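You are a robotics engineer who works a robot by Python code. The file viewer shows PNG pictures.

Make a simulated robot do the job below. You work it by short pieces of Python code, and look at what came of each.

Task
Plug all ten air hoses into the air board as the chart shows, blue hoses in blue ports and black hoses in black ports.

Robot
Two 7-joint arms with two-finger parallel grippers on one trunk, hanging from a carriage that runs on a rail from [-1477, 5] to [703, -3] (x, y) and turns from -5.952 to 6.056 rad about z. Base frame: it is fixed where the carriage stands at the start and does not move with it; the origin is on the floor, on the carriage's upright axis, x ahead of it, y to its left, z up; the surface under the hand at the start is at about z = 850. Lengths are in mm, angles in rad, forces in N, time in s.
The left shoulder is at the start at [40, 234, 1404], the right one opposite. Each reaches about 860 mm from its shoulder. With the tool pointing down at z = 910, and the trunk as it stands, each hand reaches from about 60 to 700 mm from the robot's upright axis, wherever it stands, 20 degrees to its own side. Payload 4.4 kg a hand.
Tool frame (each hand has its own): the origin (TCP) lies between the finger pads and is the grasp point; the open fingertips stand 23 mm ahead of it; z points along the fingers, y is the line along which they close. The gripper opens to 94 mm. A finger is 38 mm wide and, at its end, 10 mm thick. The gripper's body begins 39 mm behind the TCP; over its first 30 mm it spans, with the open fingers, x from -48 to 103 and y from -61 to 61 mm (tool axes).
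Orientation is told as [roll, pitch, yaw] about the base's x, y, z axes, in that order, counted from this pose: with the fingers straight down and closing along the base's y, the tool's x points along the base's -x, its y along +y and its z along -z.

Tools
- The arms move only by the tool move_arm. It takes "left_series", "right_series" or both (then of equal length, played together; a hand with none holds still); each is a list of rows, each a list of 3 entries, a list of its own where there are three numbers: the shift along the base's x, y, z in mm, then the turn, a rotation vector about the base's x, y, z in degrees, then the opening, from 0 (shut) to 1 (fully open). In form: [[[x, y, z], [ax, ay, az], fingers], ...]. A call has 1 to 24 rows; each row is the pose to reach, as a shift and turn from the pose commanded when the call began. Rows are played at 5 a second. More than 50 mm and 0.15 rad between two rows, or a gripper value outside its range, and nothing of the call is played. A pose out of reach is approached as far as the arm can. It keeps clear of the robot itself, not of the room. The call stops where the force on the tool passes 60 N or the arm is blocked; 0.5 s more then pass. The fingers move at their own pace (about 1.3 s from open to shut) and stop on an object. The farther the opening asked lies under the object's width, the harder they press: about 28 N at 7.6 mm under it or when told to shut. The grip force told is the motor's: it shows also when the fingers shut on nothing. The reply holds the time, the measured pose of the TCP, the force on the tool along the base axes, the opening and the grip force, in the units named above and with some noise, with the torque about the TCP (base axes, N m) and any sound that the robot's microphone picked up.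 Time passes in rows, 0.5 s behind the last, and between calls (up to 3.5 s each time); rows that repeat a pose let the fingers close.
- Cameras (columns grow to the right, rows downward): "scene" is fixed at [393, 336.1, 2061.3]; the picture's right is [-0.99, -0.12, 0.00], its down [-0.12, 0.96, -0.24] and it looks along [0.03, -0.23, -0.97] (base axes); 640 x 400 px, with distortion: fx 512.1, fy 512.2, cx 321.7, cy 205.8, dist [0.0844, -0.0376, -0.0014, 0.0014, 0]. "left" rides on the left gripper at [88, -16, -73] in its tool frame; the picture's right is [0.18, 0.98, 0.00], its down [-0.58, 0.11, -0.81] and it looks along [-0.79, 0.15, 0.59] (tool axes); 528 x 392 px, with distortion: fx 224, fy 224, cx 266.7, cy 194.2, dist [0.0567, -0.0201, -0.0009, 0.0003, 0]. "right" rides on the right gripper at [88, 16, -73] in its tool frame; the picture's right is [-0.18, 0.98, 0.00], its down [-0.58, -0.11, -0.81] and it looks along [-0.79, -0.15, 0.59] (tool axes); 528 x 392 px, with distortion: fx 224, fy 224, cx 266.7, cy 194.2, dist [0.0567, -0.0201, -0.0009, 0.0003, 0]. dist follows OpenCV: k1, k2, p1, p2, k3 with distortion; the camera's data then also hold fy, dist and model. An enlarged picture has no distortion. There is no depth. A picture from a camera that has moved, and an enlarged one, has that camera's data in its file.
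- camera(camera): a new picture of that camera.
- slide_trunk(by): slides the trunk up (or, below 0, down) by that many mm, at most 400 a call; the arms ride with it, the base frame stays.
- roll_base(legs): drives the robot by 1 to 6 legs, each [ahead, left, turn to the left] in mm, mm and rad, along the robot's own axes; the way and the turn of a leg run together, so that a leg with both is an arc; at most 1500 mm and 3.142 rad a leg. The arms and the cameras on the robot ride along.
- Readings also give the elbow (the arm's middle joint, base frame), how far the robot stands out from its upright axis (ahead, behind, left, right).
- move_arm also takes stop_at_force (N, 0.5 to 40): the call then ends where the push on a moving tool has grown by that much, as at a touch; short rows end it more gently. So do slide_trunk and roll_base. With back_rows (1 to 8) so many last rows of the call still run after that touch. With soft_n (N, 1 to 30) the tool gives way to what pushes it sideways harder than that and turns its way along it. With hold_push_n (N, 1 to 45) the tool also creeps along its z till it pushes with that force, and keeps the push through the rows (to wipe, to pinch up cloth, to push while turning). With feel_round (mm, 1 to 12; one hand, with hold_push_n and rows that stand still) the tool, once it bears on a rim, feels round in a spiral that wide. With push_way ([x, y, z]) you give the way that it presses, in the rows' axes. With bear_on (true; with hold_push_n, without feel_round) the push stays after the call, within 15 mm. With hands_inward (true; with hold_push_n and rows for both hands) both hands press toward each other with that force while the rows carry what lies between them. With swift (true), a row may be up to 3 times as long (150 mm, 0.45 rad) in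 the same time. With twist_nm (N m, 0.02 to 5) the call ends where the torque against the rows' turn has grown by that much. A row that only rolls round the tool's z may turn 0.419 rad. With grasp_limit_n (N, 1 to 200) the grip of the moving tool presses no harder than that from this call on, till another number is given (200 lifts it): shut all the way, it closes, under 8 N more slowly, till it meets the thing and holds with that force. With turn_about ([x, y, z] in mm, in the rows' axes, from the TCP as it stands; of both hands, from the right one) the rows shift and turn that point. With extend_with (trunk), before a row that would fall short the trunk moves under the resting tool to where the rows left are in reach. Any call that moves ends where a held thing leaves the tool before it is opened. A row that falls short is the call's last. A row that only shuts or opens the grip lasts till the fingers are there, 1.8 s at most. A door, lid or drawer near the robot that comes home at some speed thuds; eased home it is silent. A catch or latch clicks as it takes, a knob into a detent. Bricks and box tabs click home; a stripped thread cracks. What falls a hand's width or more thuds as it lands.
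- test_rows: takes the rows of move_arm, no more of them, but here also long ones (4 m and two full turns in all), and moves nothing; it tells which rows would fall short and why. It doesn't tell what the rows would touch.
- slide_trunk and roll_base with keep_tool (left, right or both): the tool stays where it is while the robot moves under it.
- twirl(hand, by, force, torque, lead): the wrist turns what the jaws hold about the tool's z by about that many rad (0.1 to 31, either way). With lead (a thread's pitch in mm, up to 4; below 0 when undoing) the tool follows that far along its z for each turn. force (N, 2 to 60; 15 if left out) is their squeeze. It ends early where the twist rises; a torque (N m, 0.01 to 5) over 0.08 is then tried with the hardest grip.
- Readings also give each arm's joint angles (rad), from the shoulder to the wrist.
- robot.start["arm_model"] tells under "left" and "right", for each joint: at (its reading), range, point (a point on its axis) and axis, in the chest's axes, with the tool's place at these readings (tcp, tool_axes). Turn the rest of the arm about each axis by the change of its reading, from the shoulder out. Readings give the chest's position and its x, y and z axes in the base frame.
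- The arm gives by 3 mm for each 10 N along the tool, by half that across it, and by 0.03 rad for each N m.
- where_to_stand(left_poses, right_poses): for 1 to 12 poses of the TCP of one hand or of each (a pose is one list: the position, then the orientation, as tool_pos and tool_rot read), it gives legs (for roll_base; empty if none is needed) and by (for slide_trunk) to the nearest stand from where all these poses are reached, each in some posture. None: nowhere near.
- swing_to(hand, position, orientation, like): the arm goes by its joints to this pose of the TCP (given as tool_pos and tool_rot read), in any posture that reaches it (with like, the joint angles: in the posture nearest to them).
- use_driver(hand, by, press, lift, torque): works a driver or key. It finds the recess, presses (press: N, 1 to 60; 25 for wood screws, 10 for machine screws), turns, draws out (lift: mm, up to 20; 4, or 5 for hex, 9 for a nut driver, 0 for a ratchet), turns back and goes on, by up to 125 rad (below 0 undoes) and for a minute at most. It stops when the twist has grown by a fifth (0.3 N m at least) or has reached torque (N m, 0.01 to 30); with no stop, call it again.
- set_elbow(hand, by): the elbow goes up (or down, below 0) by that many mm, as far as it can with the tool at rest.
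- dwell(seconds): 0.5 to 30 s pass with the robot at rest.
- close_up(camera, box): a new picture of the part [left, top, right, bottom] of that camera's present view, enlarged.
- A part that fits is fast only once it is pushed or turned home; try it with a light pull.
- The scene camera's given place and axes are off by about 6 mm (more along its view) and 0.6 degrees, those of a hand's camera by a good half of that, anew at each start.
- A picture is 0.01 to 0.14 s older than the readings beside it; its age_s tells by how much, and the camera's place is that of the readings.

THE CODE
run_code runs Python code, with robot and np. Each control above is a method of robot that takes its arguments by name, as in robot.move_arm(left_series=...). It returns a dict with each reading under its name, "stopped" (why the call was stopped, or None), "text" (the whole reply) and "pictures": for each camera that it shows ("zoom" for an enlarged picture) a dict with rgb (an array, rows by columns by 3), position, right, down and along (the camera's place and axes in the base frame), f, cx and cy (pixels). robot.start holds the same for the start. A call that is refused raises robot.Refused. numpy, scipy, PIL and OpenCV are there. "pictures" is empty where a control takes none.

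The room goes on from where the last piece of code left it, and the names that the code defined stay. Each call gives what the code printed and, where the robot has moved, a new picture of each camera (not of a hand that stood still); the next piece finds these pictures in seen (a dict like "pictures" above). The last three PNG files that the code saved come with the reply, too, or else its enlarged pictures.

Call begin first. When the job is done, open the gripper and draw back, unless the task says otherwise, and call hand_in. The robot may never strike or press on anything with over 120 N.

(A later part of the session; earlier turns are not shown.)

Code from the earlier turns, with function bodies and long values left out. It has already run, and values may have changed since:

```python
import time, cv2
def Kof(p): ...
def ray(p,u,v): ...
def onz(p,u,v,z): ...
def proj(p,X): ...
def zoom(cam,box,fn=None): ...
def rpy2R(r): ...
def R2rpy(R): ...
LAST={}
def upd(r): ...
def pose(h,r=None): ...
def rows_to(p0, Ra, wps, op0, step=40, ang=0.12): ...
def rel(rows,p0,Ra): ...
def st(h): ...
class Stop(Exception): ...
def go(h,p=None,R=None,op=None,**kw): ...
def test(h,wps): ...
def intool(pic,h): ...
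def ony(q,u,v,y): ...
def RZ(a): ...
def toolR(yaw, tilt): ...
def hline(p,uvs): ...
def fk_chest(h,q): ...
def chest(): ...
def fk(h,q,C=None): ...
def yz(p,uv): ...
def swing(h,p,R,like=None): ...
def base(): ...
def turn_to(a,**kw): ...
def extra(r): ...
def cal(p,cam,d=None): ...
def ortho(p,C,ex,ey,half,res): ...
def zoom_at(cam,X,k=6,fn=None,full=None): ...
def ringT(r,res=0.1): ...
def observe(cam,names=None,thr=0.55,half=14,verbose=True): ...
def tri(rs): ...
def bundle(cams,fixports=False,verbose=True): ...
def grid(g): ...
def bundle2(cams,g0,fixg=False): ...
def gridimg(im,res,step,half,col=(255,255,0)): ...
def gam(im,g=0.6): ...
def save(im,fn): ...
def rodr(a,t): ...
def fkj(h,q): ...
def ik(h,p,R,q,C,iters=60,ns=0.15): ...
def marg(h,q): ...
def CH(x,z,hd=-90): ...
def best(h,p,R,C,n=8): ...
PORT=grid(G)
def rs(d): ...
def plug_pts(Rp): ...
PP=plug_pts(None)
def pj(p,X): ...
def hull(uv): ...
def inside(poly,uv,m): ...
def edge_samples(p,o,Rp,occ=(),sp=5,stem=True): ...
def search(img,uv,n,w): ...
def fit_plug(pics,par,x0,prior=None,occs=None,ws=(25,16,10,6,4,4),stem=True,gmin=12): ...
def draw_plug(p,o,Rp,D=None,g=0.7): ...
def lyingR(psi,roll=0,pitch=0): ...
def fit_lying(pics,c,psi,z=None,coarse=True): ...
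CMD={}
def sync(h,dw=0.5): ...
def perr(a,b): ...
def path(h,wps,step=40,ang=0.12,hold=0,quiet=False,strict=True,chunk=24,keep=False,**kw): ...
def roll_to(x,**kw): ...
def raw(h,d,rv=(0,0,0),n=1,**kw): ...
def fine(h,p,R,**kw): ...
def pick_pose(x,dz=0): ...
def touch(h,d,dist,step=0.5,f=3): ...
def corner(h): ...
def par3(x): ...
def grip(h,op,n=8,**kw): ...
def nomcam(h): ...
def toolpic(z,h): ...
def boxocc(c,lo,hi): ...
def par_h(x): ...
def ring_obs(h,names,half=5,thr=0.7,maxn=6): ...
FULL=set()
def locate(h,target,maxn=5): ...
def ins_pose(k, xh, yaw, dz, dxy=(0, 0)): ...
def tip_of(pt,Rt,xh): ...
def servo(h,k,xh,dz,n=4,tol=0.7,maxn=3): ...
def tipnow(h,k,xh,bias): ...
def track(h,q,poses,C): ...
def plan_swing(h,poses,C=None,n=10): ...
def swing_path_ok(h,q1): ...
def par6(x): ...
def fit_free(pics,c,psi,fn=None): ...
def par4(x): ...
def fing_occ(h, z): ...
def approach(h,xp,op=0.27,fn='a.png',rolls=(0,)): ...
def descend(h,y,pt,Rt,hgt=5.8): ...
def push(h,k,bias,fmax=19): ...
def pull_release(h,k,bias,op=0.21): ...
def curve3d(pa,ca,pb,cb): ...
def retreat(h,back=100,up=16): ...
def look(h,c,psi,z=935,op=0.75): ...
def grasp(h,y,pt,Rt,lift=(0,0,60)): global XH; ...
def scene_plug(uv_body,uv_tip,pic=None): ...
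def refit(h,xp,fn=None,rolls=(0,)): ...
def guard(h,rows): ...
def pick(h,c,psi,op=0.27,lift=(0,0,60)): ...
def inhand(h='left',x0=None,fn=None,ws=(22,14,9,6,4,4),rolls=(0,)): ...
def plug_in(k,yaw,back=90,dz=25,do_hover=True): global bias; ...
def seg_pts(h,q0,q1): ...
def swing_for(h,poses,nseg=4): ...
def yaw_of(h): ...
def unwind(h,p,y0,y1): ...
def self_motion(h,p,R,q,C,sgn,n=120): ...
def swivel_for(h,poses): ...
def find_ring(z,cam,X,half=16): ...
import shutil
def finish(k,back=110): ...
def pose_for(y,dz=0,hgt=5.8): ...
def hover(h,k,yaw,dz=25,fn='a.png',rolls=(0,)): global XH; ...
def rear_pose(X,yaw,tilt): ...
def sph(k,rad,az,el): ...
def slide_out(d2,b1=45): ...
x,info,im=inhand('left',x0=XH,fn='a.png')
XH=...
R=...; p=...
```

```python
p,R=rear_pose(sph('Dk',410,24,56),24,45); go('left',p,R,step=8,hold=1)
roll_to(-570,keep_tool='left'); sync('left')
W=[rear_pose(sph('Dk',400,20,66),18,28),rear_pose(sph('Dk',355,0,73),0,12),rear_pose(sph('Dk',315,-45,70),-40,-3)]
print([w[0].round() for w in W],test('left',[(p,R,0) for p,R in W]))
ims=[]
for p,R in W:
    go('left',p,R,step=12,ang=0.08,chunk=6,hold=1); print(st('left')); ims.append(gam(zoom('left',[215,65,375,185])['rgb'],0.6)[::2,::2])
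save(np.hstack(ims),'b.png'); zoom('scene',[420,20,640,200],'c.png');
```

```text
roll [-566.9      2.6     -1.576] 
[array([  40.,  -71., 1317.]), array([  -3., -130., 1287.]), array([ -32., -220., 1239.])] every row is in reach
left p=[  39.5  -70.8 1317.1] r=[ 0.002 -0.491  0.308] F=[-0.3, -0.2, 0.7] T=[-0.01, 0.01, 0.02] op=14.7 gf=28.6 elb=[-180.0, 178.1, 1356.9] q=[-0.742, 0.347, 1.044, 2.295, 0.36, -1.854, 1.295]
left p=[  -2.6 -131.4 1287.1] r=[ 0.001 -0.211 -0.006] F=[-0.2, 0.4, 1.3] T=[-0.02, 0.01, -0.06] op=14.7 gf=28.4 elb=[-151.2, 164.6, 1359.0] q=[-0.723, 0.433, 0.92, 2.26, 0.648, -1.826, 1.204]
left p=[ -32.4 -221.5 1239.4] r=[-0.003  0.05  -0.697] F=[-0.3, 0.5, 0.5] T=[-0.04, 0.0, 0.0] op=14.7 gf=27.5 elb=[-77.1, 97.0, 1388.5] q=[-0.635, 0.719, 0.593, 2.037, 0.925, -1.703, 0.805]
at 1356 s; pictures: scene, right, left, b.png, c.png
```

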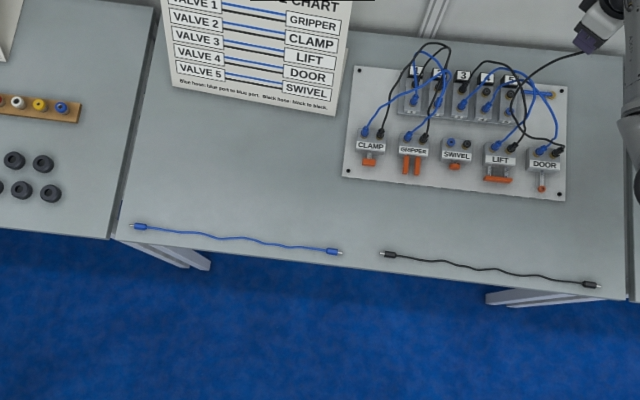

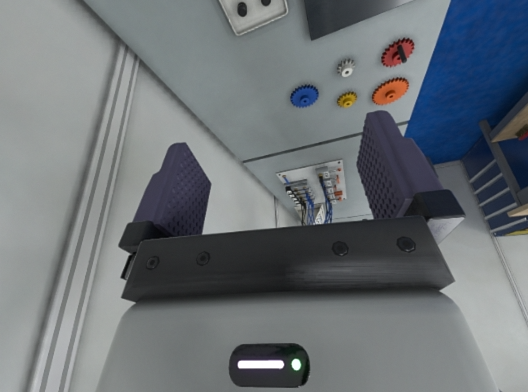

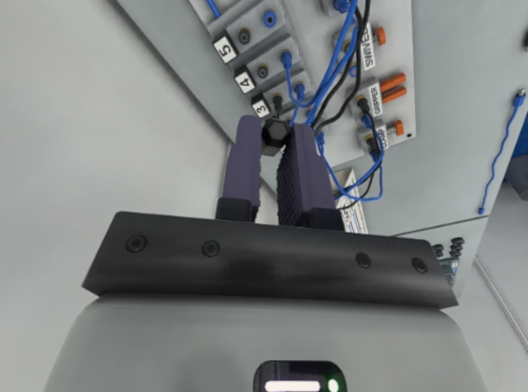

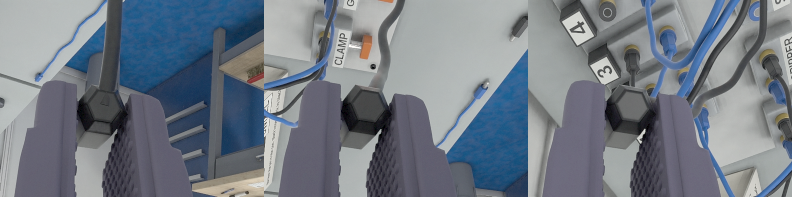

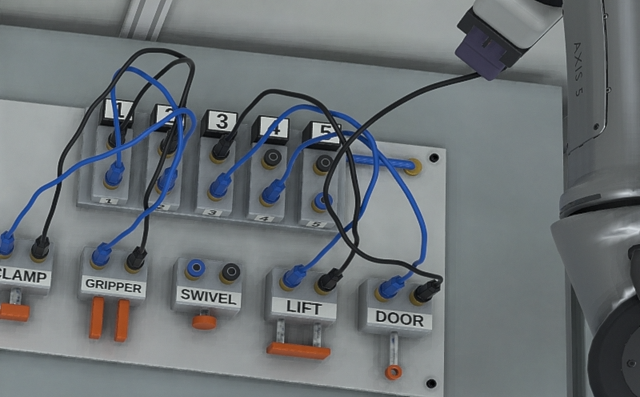

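```python
W=[([-35,-280,1200],toolR(-80,-8)),([-50,-305,1140],toolR(-130,-25)),([-55,-310,1070],toolR(-165,-40))]
print(test('left',[(p,R,0) for p,R in W])); ims=[]
for p,R in W:
    go('left',p,R,step=12,ang=0.08,chunk=6,hold=1); print(st('left')); ims.append(robot.camera(camera='left')['pictures']['left']['rgb'][:240,100:430])
save(np.hstack(ims),'b.png'); zoom('scene',[420,20,640,200],'c.png');
```

```text
every row is in reach
left p=[ -34.3 -281.2 1199.7] r=[ 0.     0.139 -1.396] F=[-0.1, -0.6, -0.5] T=[0.03, 0.0, 0.01] op=14.7 gf=28.9 elb=[-28.6, 19.0, 1411.8] q=[-0.429, 0.937, 0.222, 1.826, 0.981, -1.602, 0.258]
left p=[ -49.9 -306.  1139. ] r=[-0.002  0.436 -2.267] F=[-0.6, -0.4, 0.1] T=[-0.01, 0.0, 0.01] op=14.7 gf=28.4 elb=[-32.3, -58.0, 1405.1] q=[-0.052, 0.984, -0.372, 1.648, 0.75, -1.662, -0.387]
left p=[ -55.  -311.4 1067.4] r=[-0.003  0.701 -2.88 ] F=[0.3, 0.1, -0.7] T=[-0.01, 0.01, -0.03] op=14.7 gf=28.2 elb=[-53.5, -86.0, 1374.2] q=[0.082, 0.895, -0.742, 1.515, 0.309, -1.562, -0.709]
at 1365 s; pictures: scene, left, b.png, c.png
```

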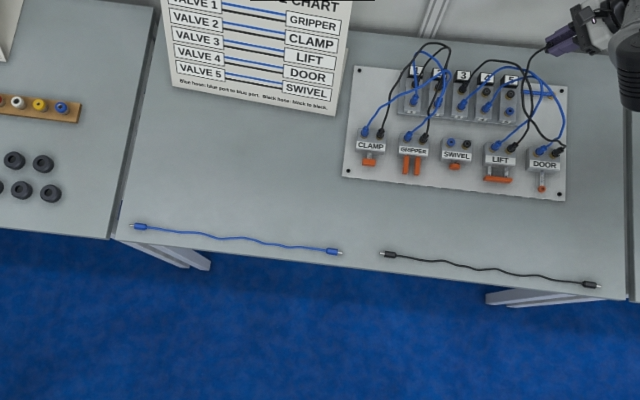

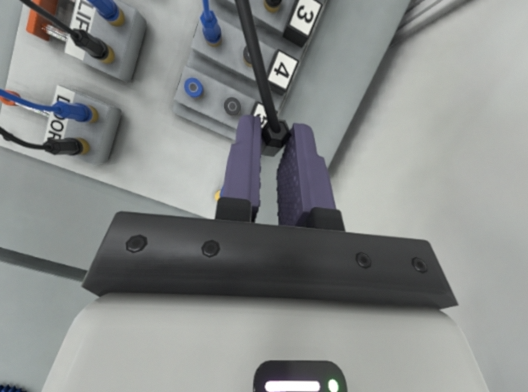

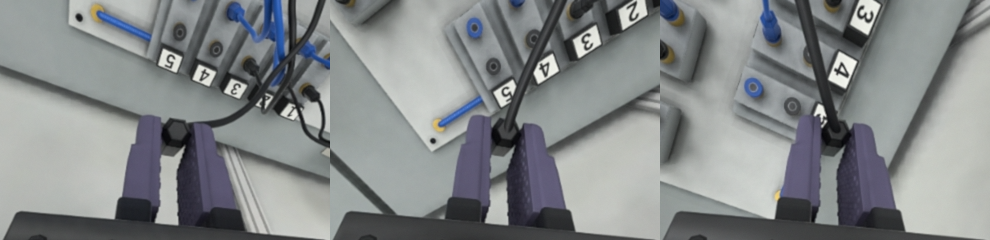

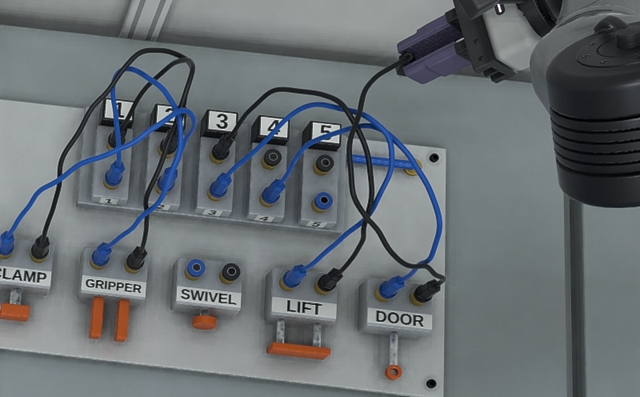

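```python
go('left',[-50,-300,1000],toolR(190,-52),step=12,ang=0.08,chunk=6,hold=1,stop_at_force=3)
roll_to(-480,keep_tool='left'); sync('left')
p,R=ins_pose('4k',XH,184,35); go('left',p+[-15,-6,0],R,step=12,hold=1,stop_at_force=3,chunk=8); print(st('left'))
hover('left','4k',183,dz=22); off,bias=servo('left','4k',XH,4); print(st('left'))
zoom('scene',[420,20,640,200],'c.png');
```

```text
roll [-479.6     2.2    -1.58] 
left p=[   8.9 -278.6  968.1] r=[ 0.008  0.957 -3.064] F=[1.1, 0.4, 0.5] T=[0.02, 0.01, 0.02] op=14.7 gf=27.7 elb=[-41.1, -96.8, 1314.1] q=[0.112, 0.66, -0.955, 1.14, -0.068, -1.463, -0.618]
  inhand [ 0.2   6.99  7.93 -0.01  0.41 -0.17] {'n': 38, 'tot': 41, 'inl': 0.8536585365853658}
  locate ['Sk'] d [-0.1  0.3  0.2] [ 0.01 -0.    0.01] res 0.0
  tip off [ 0.98 -0.66 19.57] lean [-0.1 -0.1]
  locate ['Sk'] d [0.4 0.  0.2] [ 0.01 -0.01 -0.01] res 0.0
  tip off [0.46 0.71 5.44] lean [-0.1 -0.1]
  locate ['Sk'] d [-0.4  0.3  0. ] [0.01 0.01 0.01] res 0.0
  tip off [0.45 0.28 3.29] lean [-0.  -0.2]
left p=[  22.1 -271.2  939.1] r=[-0.007  0.958 -3.094] F=[0.4, -0.2, -0.2] T=[0.03, 0.03, -0.01] op=14.7 gf=27.8 elb=[-57.5, -103.0, 1304.1] q=[0.131, 0.602, -0.972, 0.962, -0.094, -1.339, -0.609]
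at 1378 s; pictures: scene, right, left, a.png, c.png
```

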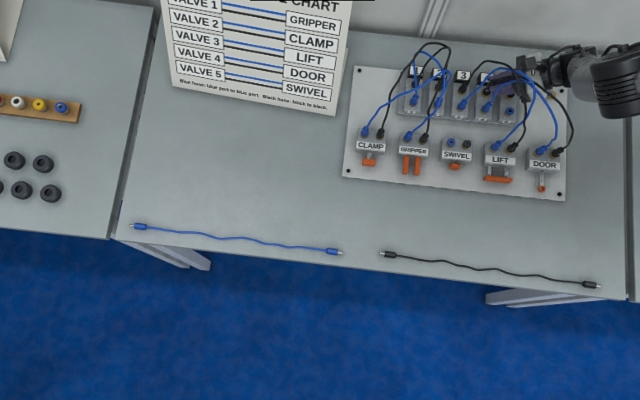

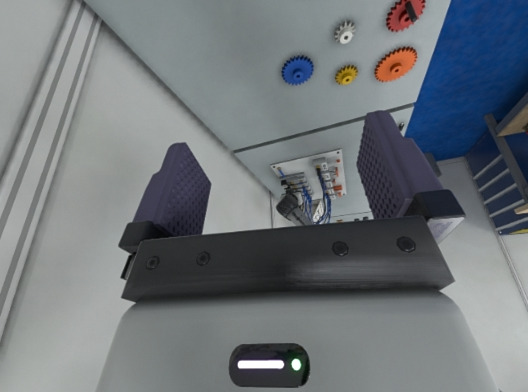

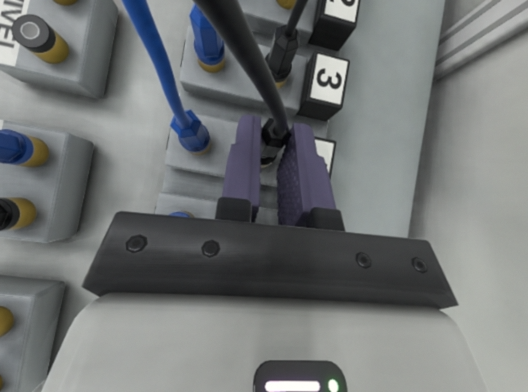

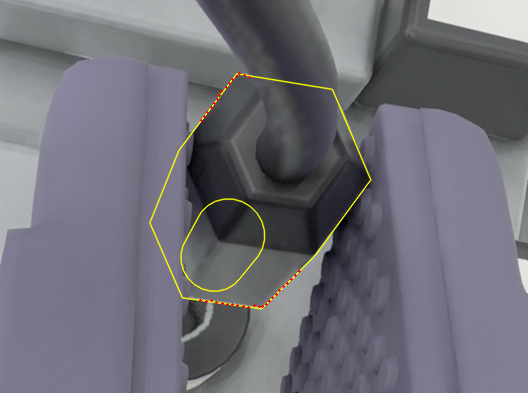

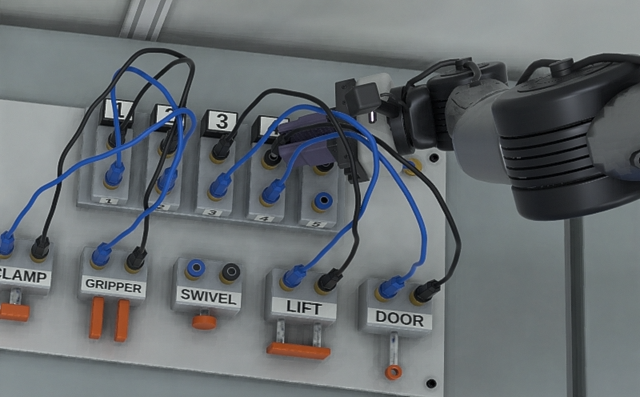

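```python
if not push('left','4k',bias): raise Stop('no snap')
pull_release('left','4k',bias,op=0.2)
slide_out((-140,-25),40)
zoom('scene',[420,20,640,200],'c.png');
```

```text
push -0.3:0 -1.9:2 -3.6:4 -6.1:4 -6.1:5 -7.1:9 -7.2:11 -9.9:10 <heard: snap> -11.3:10 -12.4:11 -12.4:18 -12.5:22 | end [ -0.1   0.6 -12.5] [-3.4  3.2 22. ]
  pull [ -0.1   0.6 -12.5] -> [  0.6  -0.3 -13.2] [2.7, -3.7, -5.1]
left p=[-158.9 -297.9  939.9] r=[-0.014  0.962 -3.103] F=[-0.6, 0.5, -0.3] T=[-0.02, -0.01, 0.0] op=18.8 gf=0.0 elb=[-152.3, -124.5, 1269.0] q=[0.185, 0.332, -1.011, 0.988, -0.183, -1.628, -0.583]
at 1404 s; pictures: scene, left, c.png
```

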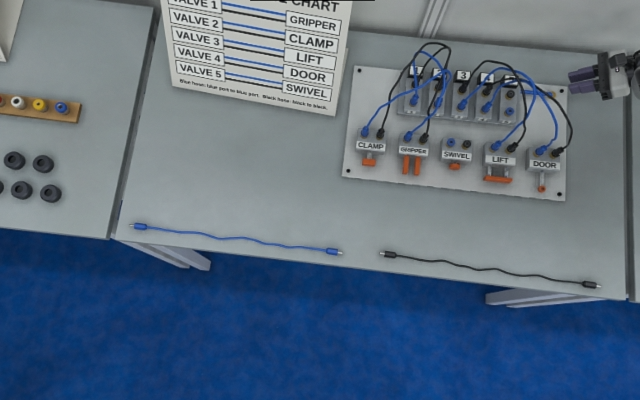

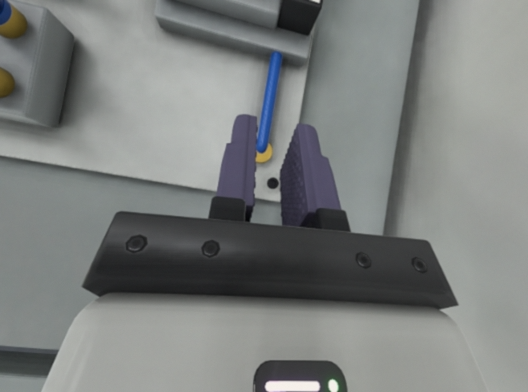

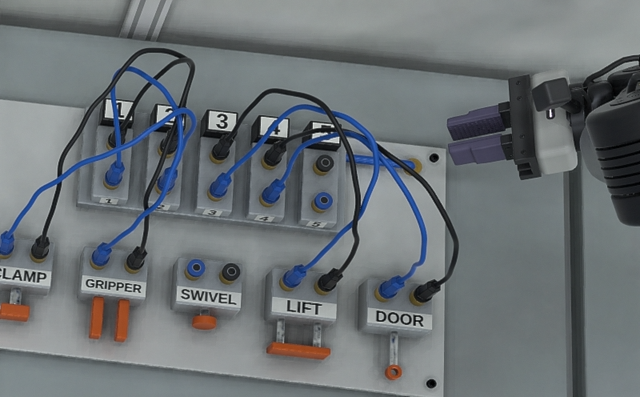

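```python
path('left',[([-240,-260,1000],toolR(185,-50),None),([-280,-110,1050],toolR(183,-20),0.75),([-220,60,1020],toolR(178,0),0.75),([-100,100,1010],toolR(178,0),0.75)],step=25,chunk=8,hold=1); print(st('left'))
roll_to(0); sync('left')
pick('left',[376.3,159],177); shutil.copy('a.png','b.png')
go('left',[350,50,970],toolR(185,20),step=15,hold=1)
roll_to(-290); sync('left'); print(st('left'))
zoom_at('right',[0,-200,1000],4,'c.png');
```

```text
left p=[ -98.1   99.3 1009.5] r=[0.002 0.006 3.105] F=[0.9, -0.6, -0.4] T=[-0.01, -0.01, 0.0] op=70.4 gf=0.0 elb=[63.7, 84.7, 1454.4] q=[-0.742, 1.047, -0.979, 1.765, -0.37, -0.618, -0.007]
  roll [ 4.6    2.6   -1.585] 
  look [375.8 159.5 178.3] {'n': 84, 'tot': 93, 'inl': 0.7311827956989247}
  refit [373.9 159.1 855.1 177.6  -1.3] {'n': 76, 'tot': 76, 'inl': 0.8552631578947368}
  shift [  0.   -0.7 -19.9] [ 0.1 -0.1 -0.8]
  >> stopped in row 4 (left hand): the force on the tool changed by as much as was asked; the commanded pose now lies on the row's line, as far along as the tool got
   [386.7 157.8 851.1] [-0.1, -0.7, 1.1]
  grip 14.4 28.2
  inhand [0.34 6.79 6.74 0.28 0.99 0.16] {'n': 39, 'tot': 39, 'inl': 1.0}
left p=[393.4 157.7 938.9] r=[ 0.003 -0.612  3.098] F=[-0.8, 0.5, -0.9] T=[-0.03, 0.02, 0.04] op=14.4 gf=28.1 elb=[483.4, 134.5, 1399.9] q=[-0.764, 0.756, -0.668, 1.066, -0.628, 0.55, -0.01]
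  roll [-292.3     -0.1     -1.589] 
left p=[ 54.9  46.7 970.1] r=[-0.001 -0.348 -3.061] F=[-1.0, 0.3, -0.5] T=[0.0, -0.01, -0.01] op=14.4 gf=28.4 elb=[247.3, 33.3, 1415.9] q=[-0.449, 1.023, -1.206, 1.595, -0.497, -0.192, 0.36]
at 1433 s; pictures: scene, right, left, a.png, b.png, c.png
```

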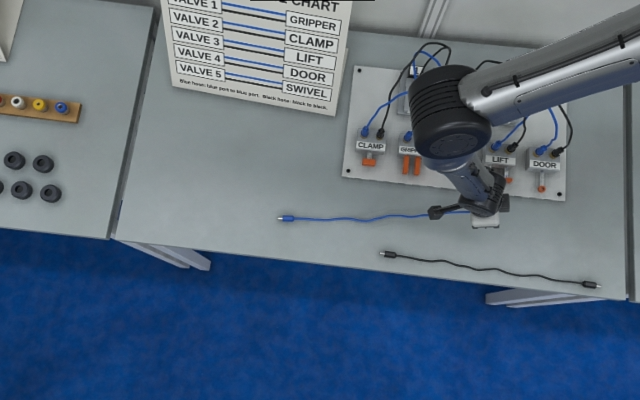

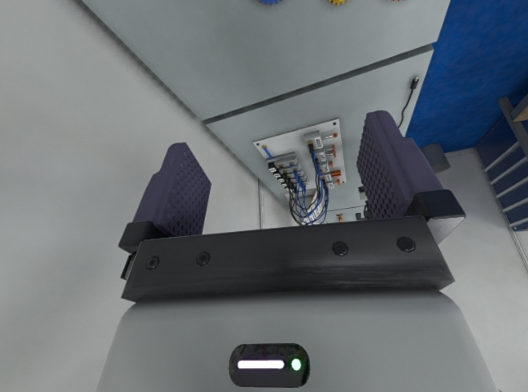

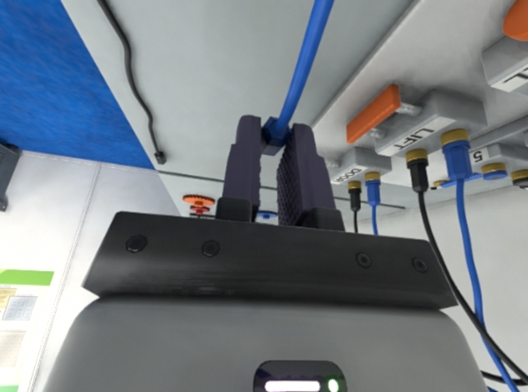

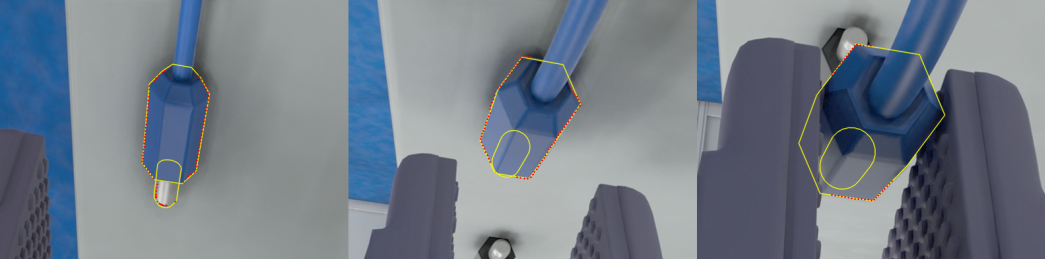

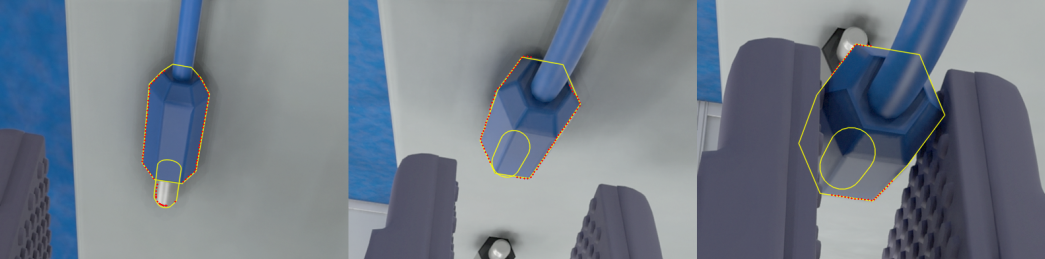

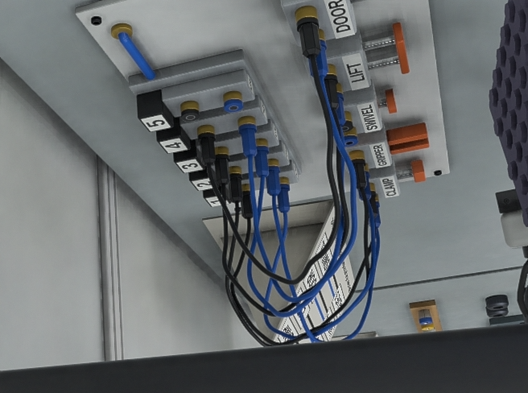

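```python
go('left',[0,45,970],toolR(184,20),step=15,hold=1)
W=[([50,30,1000],toolR(160,-5),None),([100,-5,1005],toolR(125,-35),None),(ins_pose('Sb',XH,100,55)[0]+[-4,25,0],toolR(100,-55),None)]
print(test('left',W))
for w in W: path('left',[w],step=20,ang=0.08,chunk=8,hold=1)
print(st('left'))
hover('left','Sb',100); off,bias=servo('left','Sb',XH,4)
finish('Sb',back=90); print(st('left'))
zoom('scene',[260,80,580,280],'c.png');
```

```text
every row is in reach
left p=[115.7 -83.  987.5] r=[0.008 0.959 1.754] F=[0.8, 0.3, 0.0] T=[0.01, 0.05, 0.02] op=14.4 gf=28.2 elb=[223.6, -23.0, 1369.9] q=[-0.096, 0.923, -1.693, 1.438, -1.15, -1.318, -0.468]
  inhand [ 0.06  6.97  6.65  0.33  0.28 -0.36] {'n': 27, 'tot': 41, 'inl': 0.5609756097560976}
  !! in-hand fit weak, kept the old one
  locate ['5b', '5k'] d [-0.4 -0.  -1. ] [ 0.05 -0.01 -0.01] res 0.01
  tip off [ 0.66  0.79 23.59] lean [0.1 0.3]
  locate ['5b', '5k'] d [ 0.3 -0.6 -0.8] [ 0.03 -0.02  0.02] res 0.01
  tip off [-0.74 -0.67  3.63] lean [0.1 0.2]
  locate ['5b', '5k'] d [-0.1 -1.  -0.2] [ 0.05 -0.    0.06] res 0.02
  tip off [0.41 0.48 3.5 ] lean [0.1 0.2]
  push -0.2:-0 -1.3:1 -2.4:2 -3.9:5 -4.3:4 -6.8:7 -6.6:10 -7.1:12 -10.1:10 <heard: snap> -11.4:10 -11.7:15 -11.7:20 | end [  0.9   0.8 -11.7] [-1.2  0.9 20.3]
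  pull [  0.9   0.8 -11.7] -> [  0.9   0.9 -11.5] [2.9, -0.9, -9.5]
left p=[102.4 -18.4 939.2] r=[-0.016  0.952  1.732] F=[0.2, -0.8, 0.1] T=[-0.02, -0.01, 0.01] op=19.4 gf=0.0 elb=[174.3, 15.0, 1327.1] q=[-0.194, 0.737, -1.702, 1.136, -1.194, -1.358, -0.342]
at 1468 s; pictures: scene, left, a.png, c.png
```

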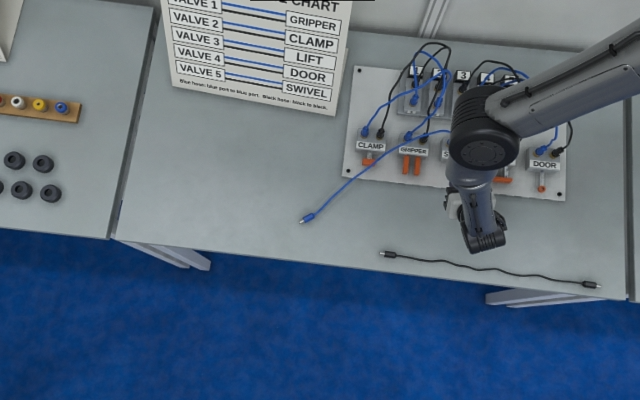

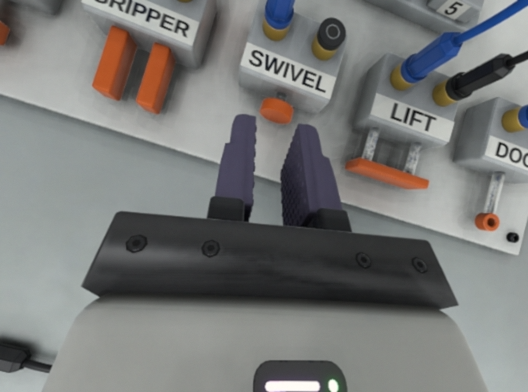

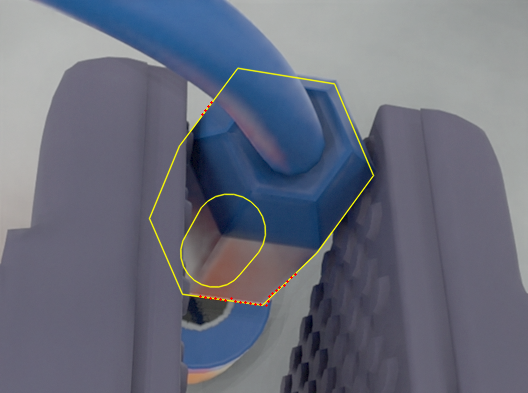

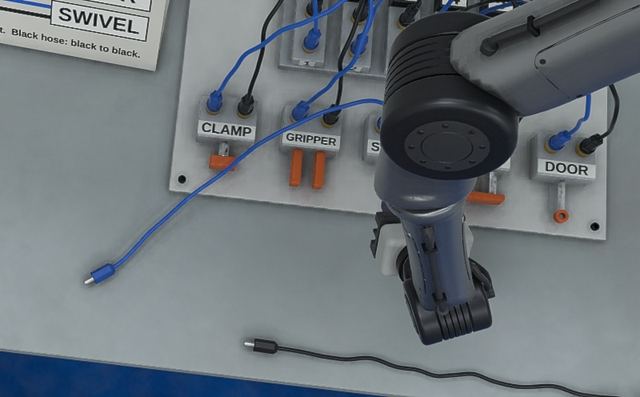

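```python
c,psi=scene_plug((103,273),(85,283),zoom('scene',[260,80,580,280])); print(c,psi)
path('left',[([100,30,1020],toolR(115,-35),None),([130,70,1050],toolR(140,0),0.75)],step=25,chunk=8,hold=1)
roll_to(-60); sync('left')
unwind('left',[410,70,1020],140,350)
W=[([c[0]-8,c[1]-5,990],toolR(psi,0)),([c[0]-8,c[1]-5,935],toolR(psi,0)),([c[0]-5,c[1]-3,880],toolR(psi,35)),([390,50,1000],toolR(30,10))]
swivel_for('left',W)
go('left',*W[0],step=25,chunk=8); print(st('left'))
pick('left',c,psi)
```

```text
[440.369  84.052] 36.239283519248715
  roll [-58.1     2.1    -1.583] 
left p=[ 408.8   70.3 1021.1] r=[ 0.002  0.    -0.174] F=[-0.1, -0.1, 0.2] T=[0.02, -0.01, 0.0] op=70.3 gf=0.0 elb=[503.3, 93.9, 1497.1] q=[-0.976, 1.093, -0.581, 1.691, -0.101, -0.384, 2.683]
  swivel 0.09 -> 0.14 0
left p=[432.1  78.6 990.3] r=[0.003 0.004 0.635] F=[0.5, -0.6, -0.8] T=[0.01, -0.02, 0.0] op=70.3 gf=0.0 elb=[457.1, 150.6, 1469.8] q=[-1.045, 0.871, -0.278, 1.531, 0.452, -0.319, 2.684]
  look [443.   85.1  35.4] {'n': 88, 'tot': 89, 'inl': 0.8764044943820225}
  refit [442.5  85.6 855.4  35.1  -0.5] {'n': 76, 'tot': 76, 'inl': 0.881578947368421}
  shift [ -2.3   1.8 -19.4] [-0.1 -0.3 -0.1]
   [431.3  79.9 851.7] [0.5, -0.5, 0.6]
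  grip 14.5 27.4
  inhand [0.16 7.04 7.53 0.81 0.64 0.29] {'n': 38, 'tot': 41, 'inl': 0.9024390243902439}
left p=[425.5  73.  939.3] r=[-0.002 -0.617  0.616] F=[0.4, 0.1, 0.6] T=[0.0, -0.03, 0.0] op=14.5 gf=27.7 elb=[347.6, 164.5, 1363.3] q=[-0.78, 0.475, -0.133, 1.374, -0.098, -1.045, 2.648]
at 1498 s; pictures: scene, right, left, a.png
```

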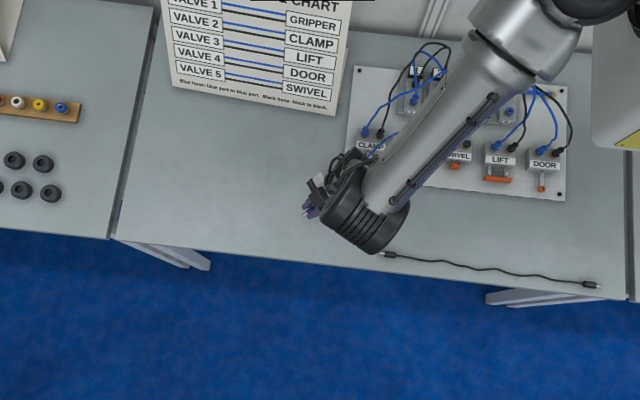

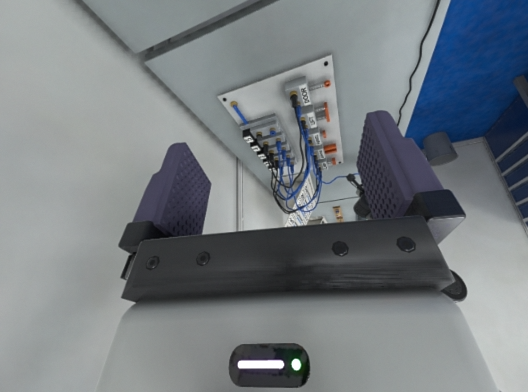

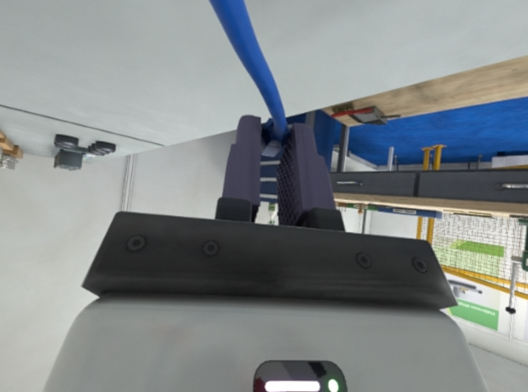

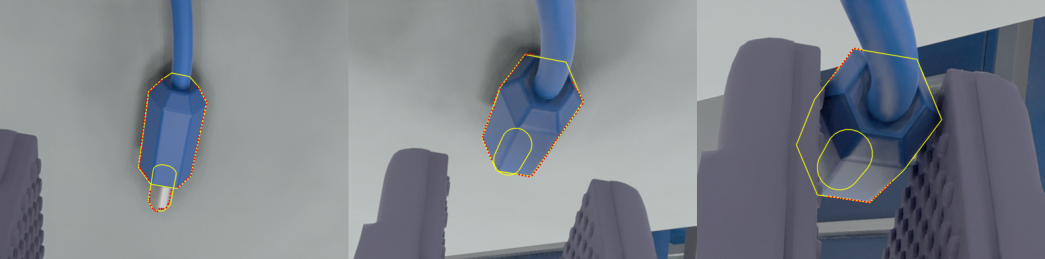

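```python
roll_to(-116,keep_tool='left'); sync('left')
go('left',[400,35,1015],toolR(20,15),step=20,ang=0.08,chunk=8,hold=1); print(st('left'))
roll_to(-250); sync('left'); save(robot.camera(camera='left')['pictures']['left']['rgb'],'a.png')
go('left',[245,-10,1125],toolR(10,5),step=15,ang=0.08,chunk=8,hold=1,stop_at_force=4); print(st('left'))
roll_to(-310); sync('left')
zoom('scene',[380,30,620,230],'c.png');
```

```text
roll [-116.4     -1.3     -1.582] 
left p=[ 400.2   34.2 1013.9] r=[ 0.003 -0.263  0.352] F=[-0.6, 0.4, -0.4] T=[-0.01, -0.01, -0.01] op=14.5 gf=28.2 elb=[382.7, 169.6, 1459.9] q=[-1.045, 0.773, -0.07, 1.676, 0.251, -0.744, 2.426]
  roll [-241.3      0.1     -1.587] 
left p=[ 243.7   -9.3 1127.3] r=[ 0.001 -0.09   0.173] F=[0.2, 0.0, -0.1] T=[0.02, -0.01, 0.03] op=14.5 gf=28.7 elb=[-2.2, 210.2, 1344.3] q=[-0.794, -0.054, 0.867, 2.075, 0.473, -1.433, 0.998]
  roll [-307.7      5.2     -1.586]
at 1513 s; pictures: scene, right, left, a.png, c.png
```

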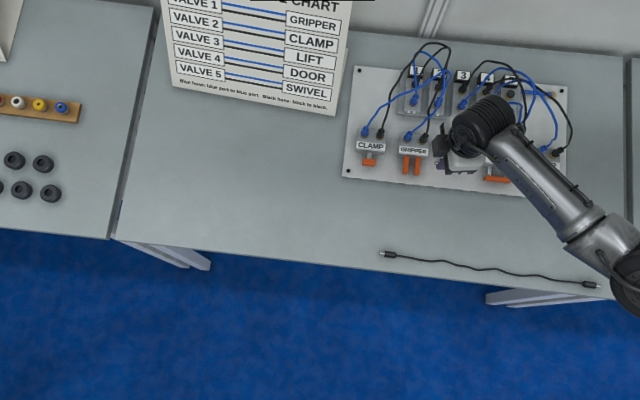

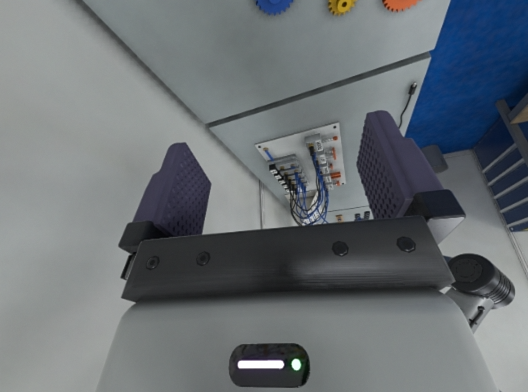

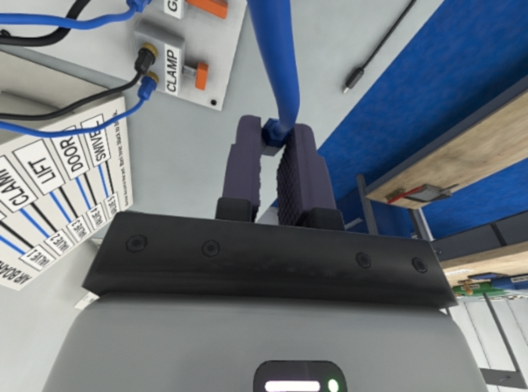

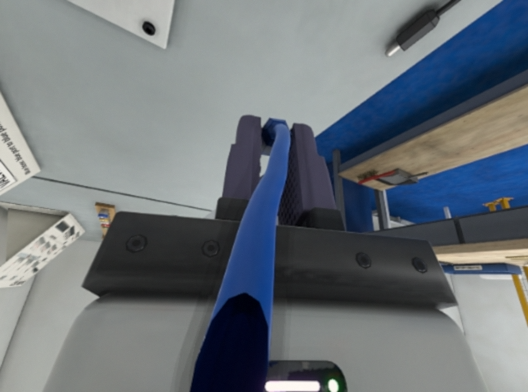

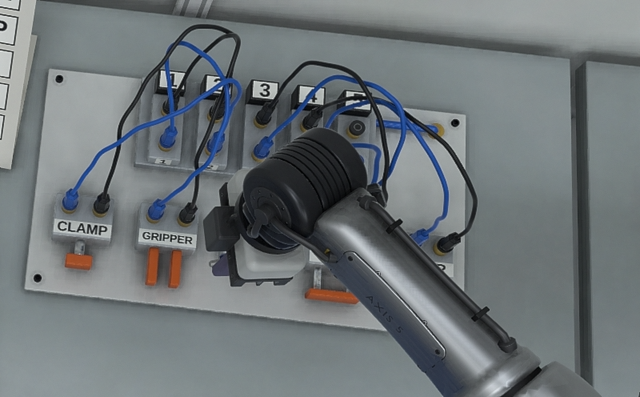

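```python
for p,R in [([165,-100,1190],toolR(-25,-5)),([130,-195,1200],toolR(-70,-12))]:
    go('left',p,R,step=15,ang=0.08,chunk=6,hold=1); print(st('left'))
go('left',[120,-215,1200],toolR(-100,-15),step=15,ang=0.08,chunk=6,hold=1)
roll_to(-440); sync('left'); print(st('left'))
go('left',[-25,-265,1175],toolR(-130,-28),step=15,ang=0.08,chunk=6,hold=1,stop_at_force=4); print(st('left'))
roll_to(-540,keep_tool='left'); sync('left')
go('left',[-75,-285,1115],toolR(-150,-45),step=15,ang=0.08,chunk=6,hold=1,stop_at_force=4); print(st('left'))
zoom('scene',[420,20,640,200],'c.png');
```

```text
left p=[ 161.5  -98.1 1191. ] r=[-0.004  0.089 -0.436] F=[-0.3, 0.1, 0.1] T=[0.01, 0.0, 0.02] op=14.5 gf=27.9 elb=[36.3, 190.6, 1349.0] q=[-0.782, 0.239, 0.735, 2.208, 0.707, -1.714, 0.761]
left p=[ 126.  -194.3 1200.6] r=[ 0.     0.21  -1.219] F=[0.3, 0.7, -0.6] T=[0.01, -0.03, 0.01] op=14.5 gf=27.7 elb=[189.1, 94.1, 1391.9] q=[-0.661, 0.745, 0.298, 2.166, 0.88, -1.717, 0.576]
  roll [-442.5      1.4     -1.586] 
left p=[ -16.1 -212.7 1200.8] r=[ 0.001  0.266 -1.743] F=[-0.2, 1.1, -0.3] T=[-0.01, 0.02, 0.04] op=14.5 gf=27.9 elb=[92.9, 45.8, 1414.1] q=[-0.548, 0.92, 0.07, 2.157, 0.866, -1.721, 0.258]
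left p=[ -24.7 -265.7 1175. ] r=[-0.003  0.485 -2.274] F=[-0.8, -0.5, -0.1] T=[0.01, 0.02, 0.0] op=14.5 gf=27.8 elb=[95.0, -55.9, 1402.4] q=[-0.072, 0.993, -0.483, 1.988, 0.773, -1.862, -0.068]
  roll [-540.9     -0.5     -1.584] 
left p=[ -75.9 -285.6 1116.1] r=[-0.003  0.783 -2.615] F=[1.2, 0.1, 0.4] T=[-0.01, -0.02, -0.01] op=14.5 gf=27.7 elb=[-27.5, -89.6, 1376.1] q=[0.108, 0.906, -0.761, 1.693, 0.447, -1.895, -0.428]
at 1534 s; pictures: scene, right, left, c.png
```

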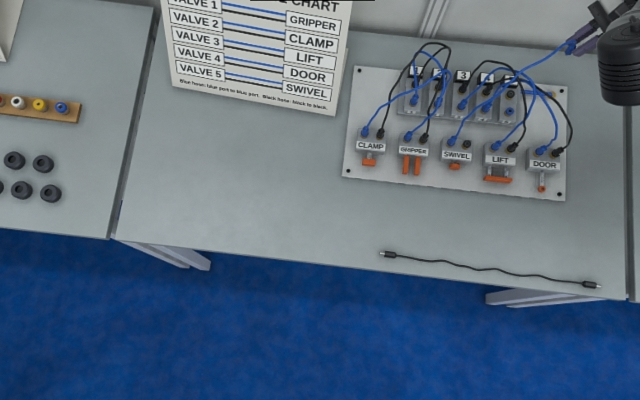

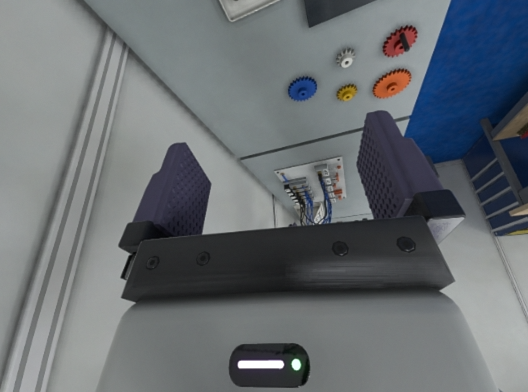

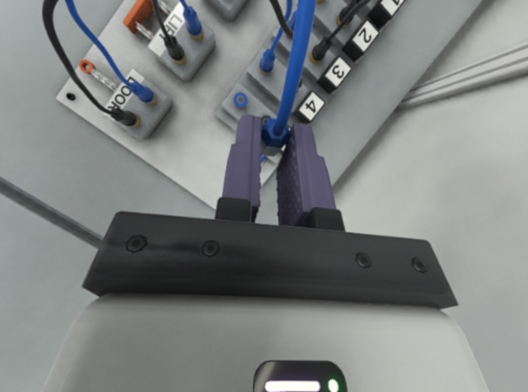

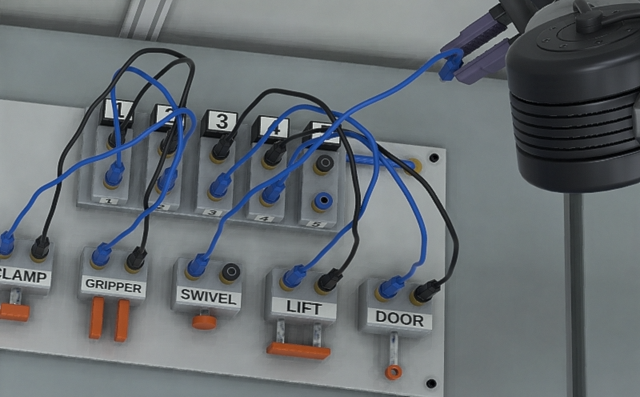

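```python
go('left',[-80,-275,1000],toolR(206,-55),step=12,ang=0.08,chunk=6,hold=2,stop_at_force=3); print(st('left'))
p,R=ins_pose('5b',XH,205,30); go('left',p+[-14,-7,0],R,step=10,hold=2,stop_at_force=3,chunk=8); print(st('left'))
hover('left','5b',205,dz=20); off,bias=servo('left','5b',XH,4); print(st('left'))
zoom('scene',[420,20,640,200],'c.png');
```

```text
left p=[ -81.3 -275.2 1000.4] r=[-0.004  0.958 -2.694] F=[-0.4, 0.9, -0.5] T=[0.03, 0.02, 0.0] op=14.5 gf=28.2 elb=[-97.8, -114.8, 1316.9] q=[0.183, 0.66, -0.942, 1.21, 0.218, -1.737, -0.461]
left p=[ -47.9 -239.3  964.8] r=[-0.015  0.946 -2.716] F=[0.9, -0.1, 0.4] T=[-0.01, 0.01, 0.01] op=14.5 gf=27.7 elb=[-100.1, -99.3, 1314.4] q=[0.138, 0.654, -0.949, 1.077, 0.202, -1.564, -0.461]
  inhand [ 0.3   6.74  8.25 -0.34  0.38 -0.98] {'n': 41, 'tot': 41, 'inl': 0.8536585365853658}
  locate [] d [0. 0. 0.] [0. 0. 0.] res None
  tip off [-2.01  1.57 18.72] lean [-0.2  0.3]
  locate [] d [0. 0. 0.] [0. 0. 0.] res None
  tip off [ 0.99 -1.01  3.02] lean [-0.2  0.2]
  locate [] d [0. 0. 0.] [0. 0. 0.] res None
  tip off [-0.74 -0.46  3.51] lean [-0.2  0.3]
  locate [] d [0. 0. 0.] [0. 0. 0.] res None
  tip off [1.15 2.4  4.35] lean [-0.1  0.2]
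left p=[ -32.5 -233.5  939.8] r=[-0.017  0.965 -2.721] F=[0.2, -0.4, 0.5] T=[0.02, 0.02, 0.03] op=14.5 gf=27.6 elb=[-118.8, -110.5, 1304.4] q=[0.162, 0.595, -0.962, 0.895, 0.18, -1.461, -0.476]
at 1547 s; pictures: scene, left, a.png, c.png
```

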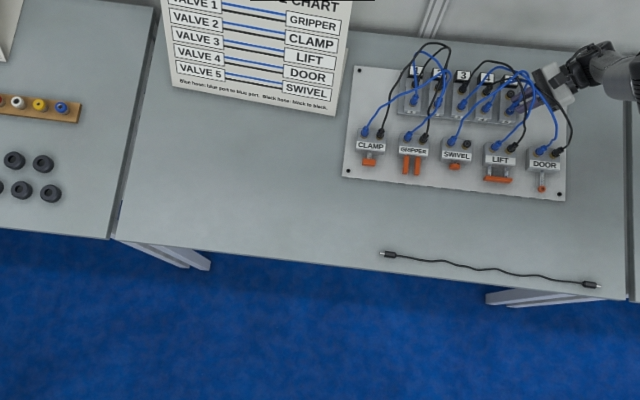

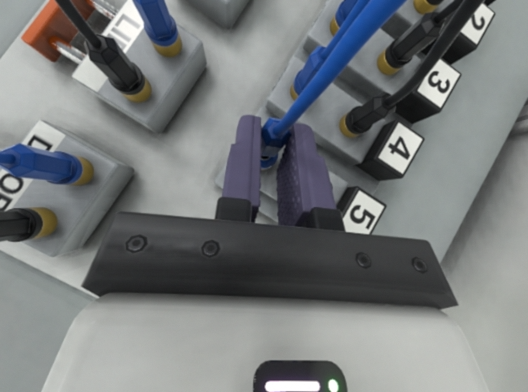

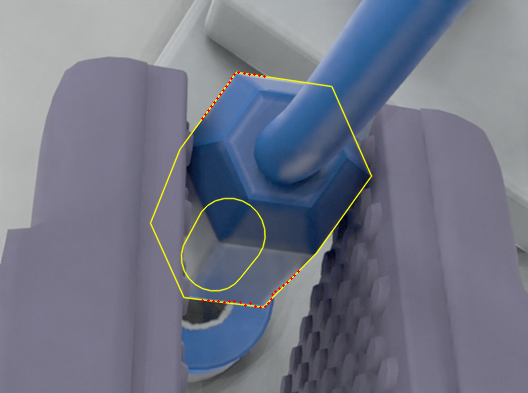

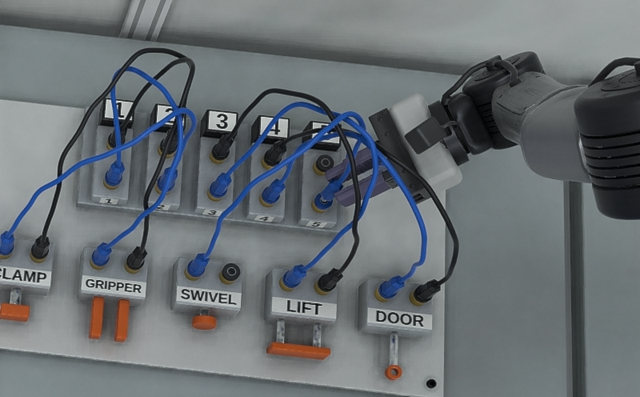

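```python
def rim_view(k,fn='a.png',d=(0,0)):
    z=cal(zoom('left',[235,122,301,171]),'left'); occ,pt,Rt=fing_occ('left',z); an=np.linspace(0,2*np.pi,73)
    im=gam(z['rgb'],0.6).copy()
    for r,dz,col in((9,0,(255,255,0)),(4.4,0,(255,0,0)),(9.3,-5,(0,255,0))):
        uv=pj(z,PORT[k]+[d[0],d[1],dz]+r*np.c_[np.cos(an),np.sin(an),0*an])
        for q in uv[::2]: cv2.circle(im,(int(round(q[0])),int(round(q[1]))),1,col,-1)
    save(im,fn); return z,pt,Rt
z,pt,Rt=rim_view('5b'); print(tip_of(pt,Rt,XH)[0]-PORT['5b'], z['f'])
save(gam(z['rgb'],0.6),'b.png')
```

```text
[1.15  2.4   4.355] 1795.5
at 1547 s; pictures: a.png, b.png
```

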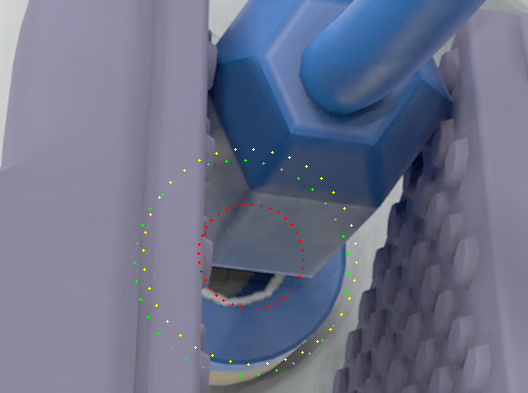

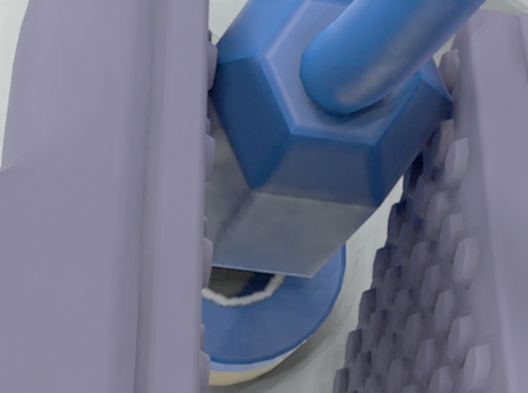

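```python
def rim_fit(k,fn='a.png'):
    z=cal(zoom('left',[235,122,301,171]),'left'); occ,pt,Rt=fing_occ('left',z); o,Rp=par_h(XH)
    uvp=pj(z,(PP[0]@Rp.T+o)@Rt.T+pt); mask=np.ones(z['rgb'].shape[:2],'u1'); cv2.fillConvexPoly(mask,np.round(uvp[hull(uvp)]).astype('i4'),0)
    uvp=pj(z,(PP[1]@Rp.T+o)@Rt.T+pt); cv2.fillConvexPoly(mask,np.round(uvp[hull(uvp)]).astype('i4'),0)
    g=np.arange(-130,131)*0.1; X,Y=np.meshgrid(g,g); P=PORT[k]+np.c_[X.ravel(),Y.ravel(),0*X.ravel()]
    mask=cv2.erode(mask,np.ones((7,7),'u1')); zz=dict(z); zz['rgb']=mask*255
    vis=(ortho(zz,PORT[k],[1,0,0],[0,1,0],13,0.1)>250)&~(occ[0](P)|occ[1](P)).reshape(X.shape)
    im=cv2.GaussianBlur(gam(ortho(z,PORT[k],[1,0,0],[0,1,0],13,0.1),0.6).astype('f4'),(0,0),1); red=im[:,:,0]
    an=np.linspace(0,2*np.pi,90,endpoint=False); u=np.c_[np.cos(an),np.sin(an)]; bst=(-1e9,)
    def at(A,d,r): ij=np.clip(np.round((d+r*u)*10+130).astype(int),0,260); return A[ij[:,1],ij[:,0]]
    for dx in np.arange(-3,3.01,0.15):
        for dy in np.arange(-3,3.01,0.15):
            d=np.array([dx,dy]); v=at(vis,d,3.8)&at(vis,d,5.1); s=np.clip(at(red,d,4.4)-np.maximum(at(red,d,5.1),at(red,d,3.7)*0.7),0,50)[v].sum()
            v2=at(vis,d,8.6)&at(vis,d,9.5); s2=np.clip(np.linalg.norm(at(im,d,9.45)-at(im,d,8.75),axis=1),0,30)[v2].sum()
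            if s+0.5*s2>bst[0]: bst=(s+0.5*s2,d,s,int(v.sum()))
    d=bst[1]; out=gam(z['rgb'],0.6).copy()
    for r,col in((9.1,(255,255,0)),(4.4,(255,0,0))):
        for q in pj(z,PORT[k]+np.c_[d+r*u,0*an])[::2]: cv2.circle(out,(int(round(q[0])),int(round(q[1]))),1,col,-1)
    save(out,fn); tp=tip_of(pt,Rt,XH)[0]-np.r_[d,0]; print('  rim d',d.round(2),'score',round(float(bst[2])),bst[3],'tip off',(tp-PORT[k]).round(2))
    return tp,bst[2]
def servo_rim(k,dz=4,n=5,tol=0.7):
    for i in range(n):
        tp,sc=rim_fit(k)
        if sc<150: print('  weak rim'); break
        e=PORT[k]+[0,0,dz]-tp
        if np.linalg.norm(e[:2])<tol or i==n-1: break
        p,R=CMD['left']; go('left',p+e*[0.7,0.7,0.5],R,hold=2)
    return tp-PORT[k],tp-tip_of(*pose('left'),XH)[0]
off,bias=servo_rim('5b')
```

```text
rim d [-0.45  1.35] score 786 17 tip off [1.6  1.05 4.35]
  rim d [-0.75  0.3 ] score 95 3 tip off [ 0.06 -0.14  3.57]
  weak rim
at 1548 s; pictures: scene, a.png
```

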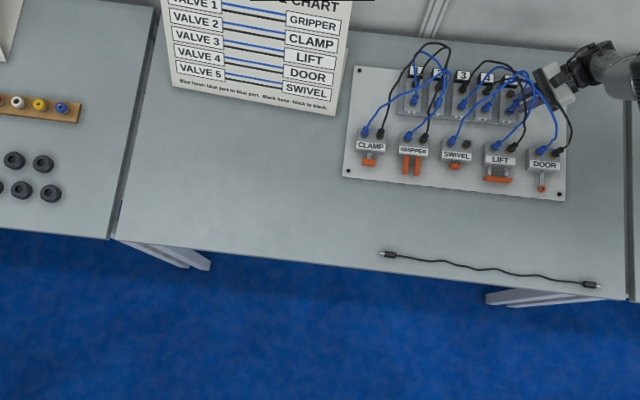

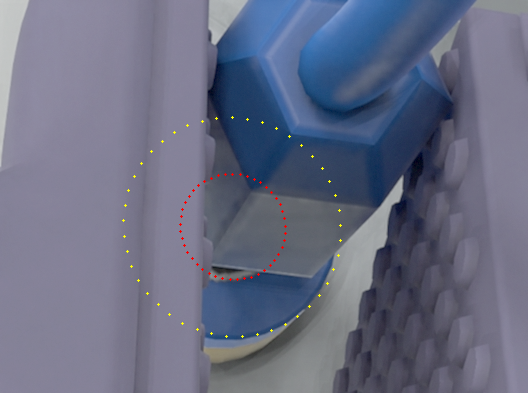

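```python
import inspect
st('left')
print(bias, XH)
finish('5b',back=0)
print(FULL)
```

```text
[ 0.177  2.083 -2.04 ] [ 0.299  6.744  8.246 -0.342  0.376 -0.982]
  push 0.1:-0 -0.5:-0 -1.8:0 -4.9:3 -6.4:5 -6.4:4 -8.1:7 -7.2:10 -11.0:9 <heard: snap> -12.8:10 -13.0:14 -13.1:19 -13.1:21 | end [  0.3   1.8 -13.1] [-3.6  2.5 21.2]
  pull [  0.3   1.8 -13.1] -> [  0.1   1.8 -13.1] [2.9, -4.3, -4.4]
{'4k', 'Lk', '2k', 'Ck', 'Lb', '3k', 'Gb', 'Gk', 'Db', 'Cb', '2b', 'Dk', 'Sb', '3b', '5b', '4b', '1b', '1k'}
at 1566 s; pictures: scene, left
```

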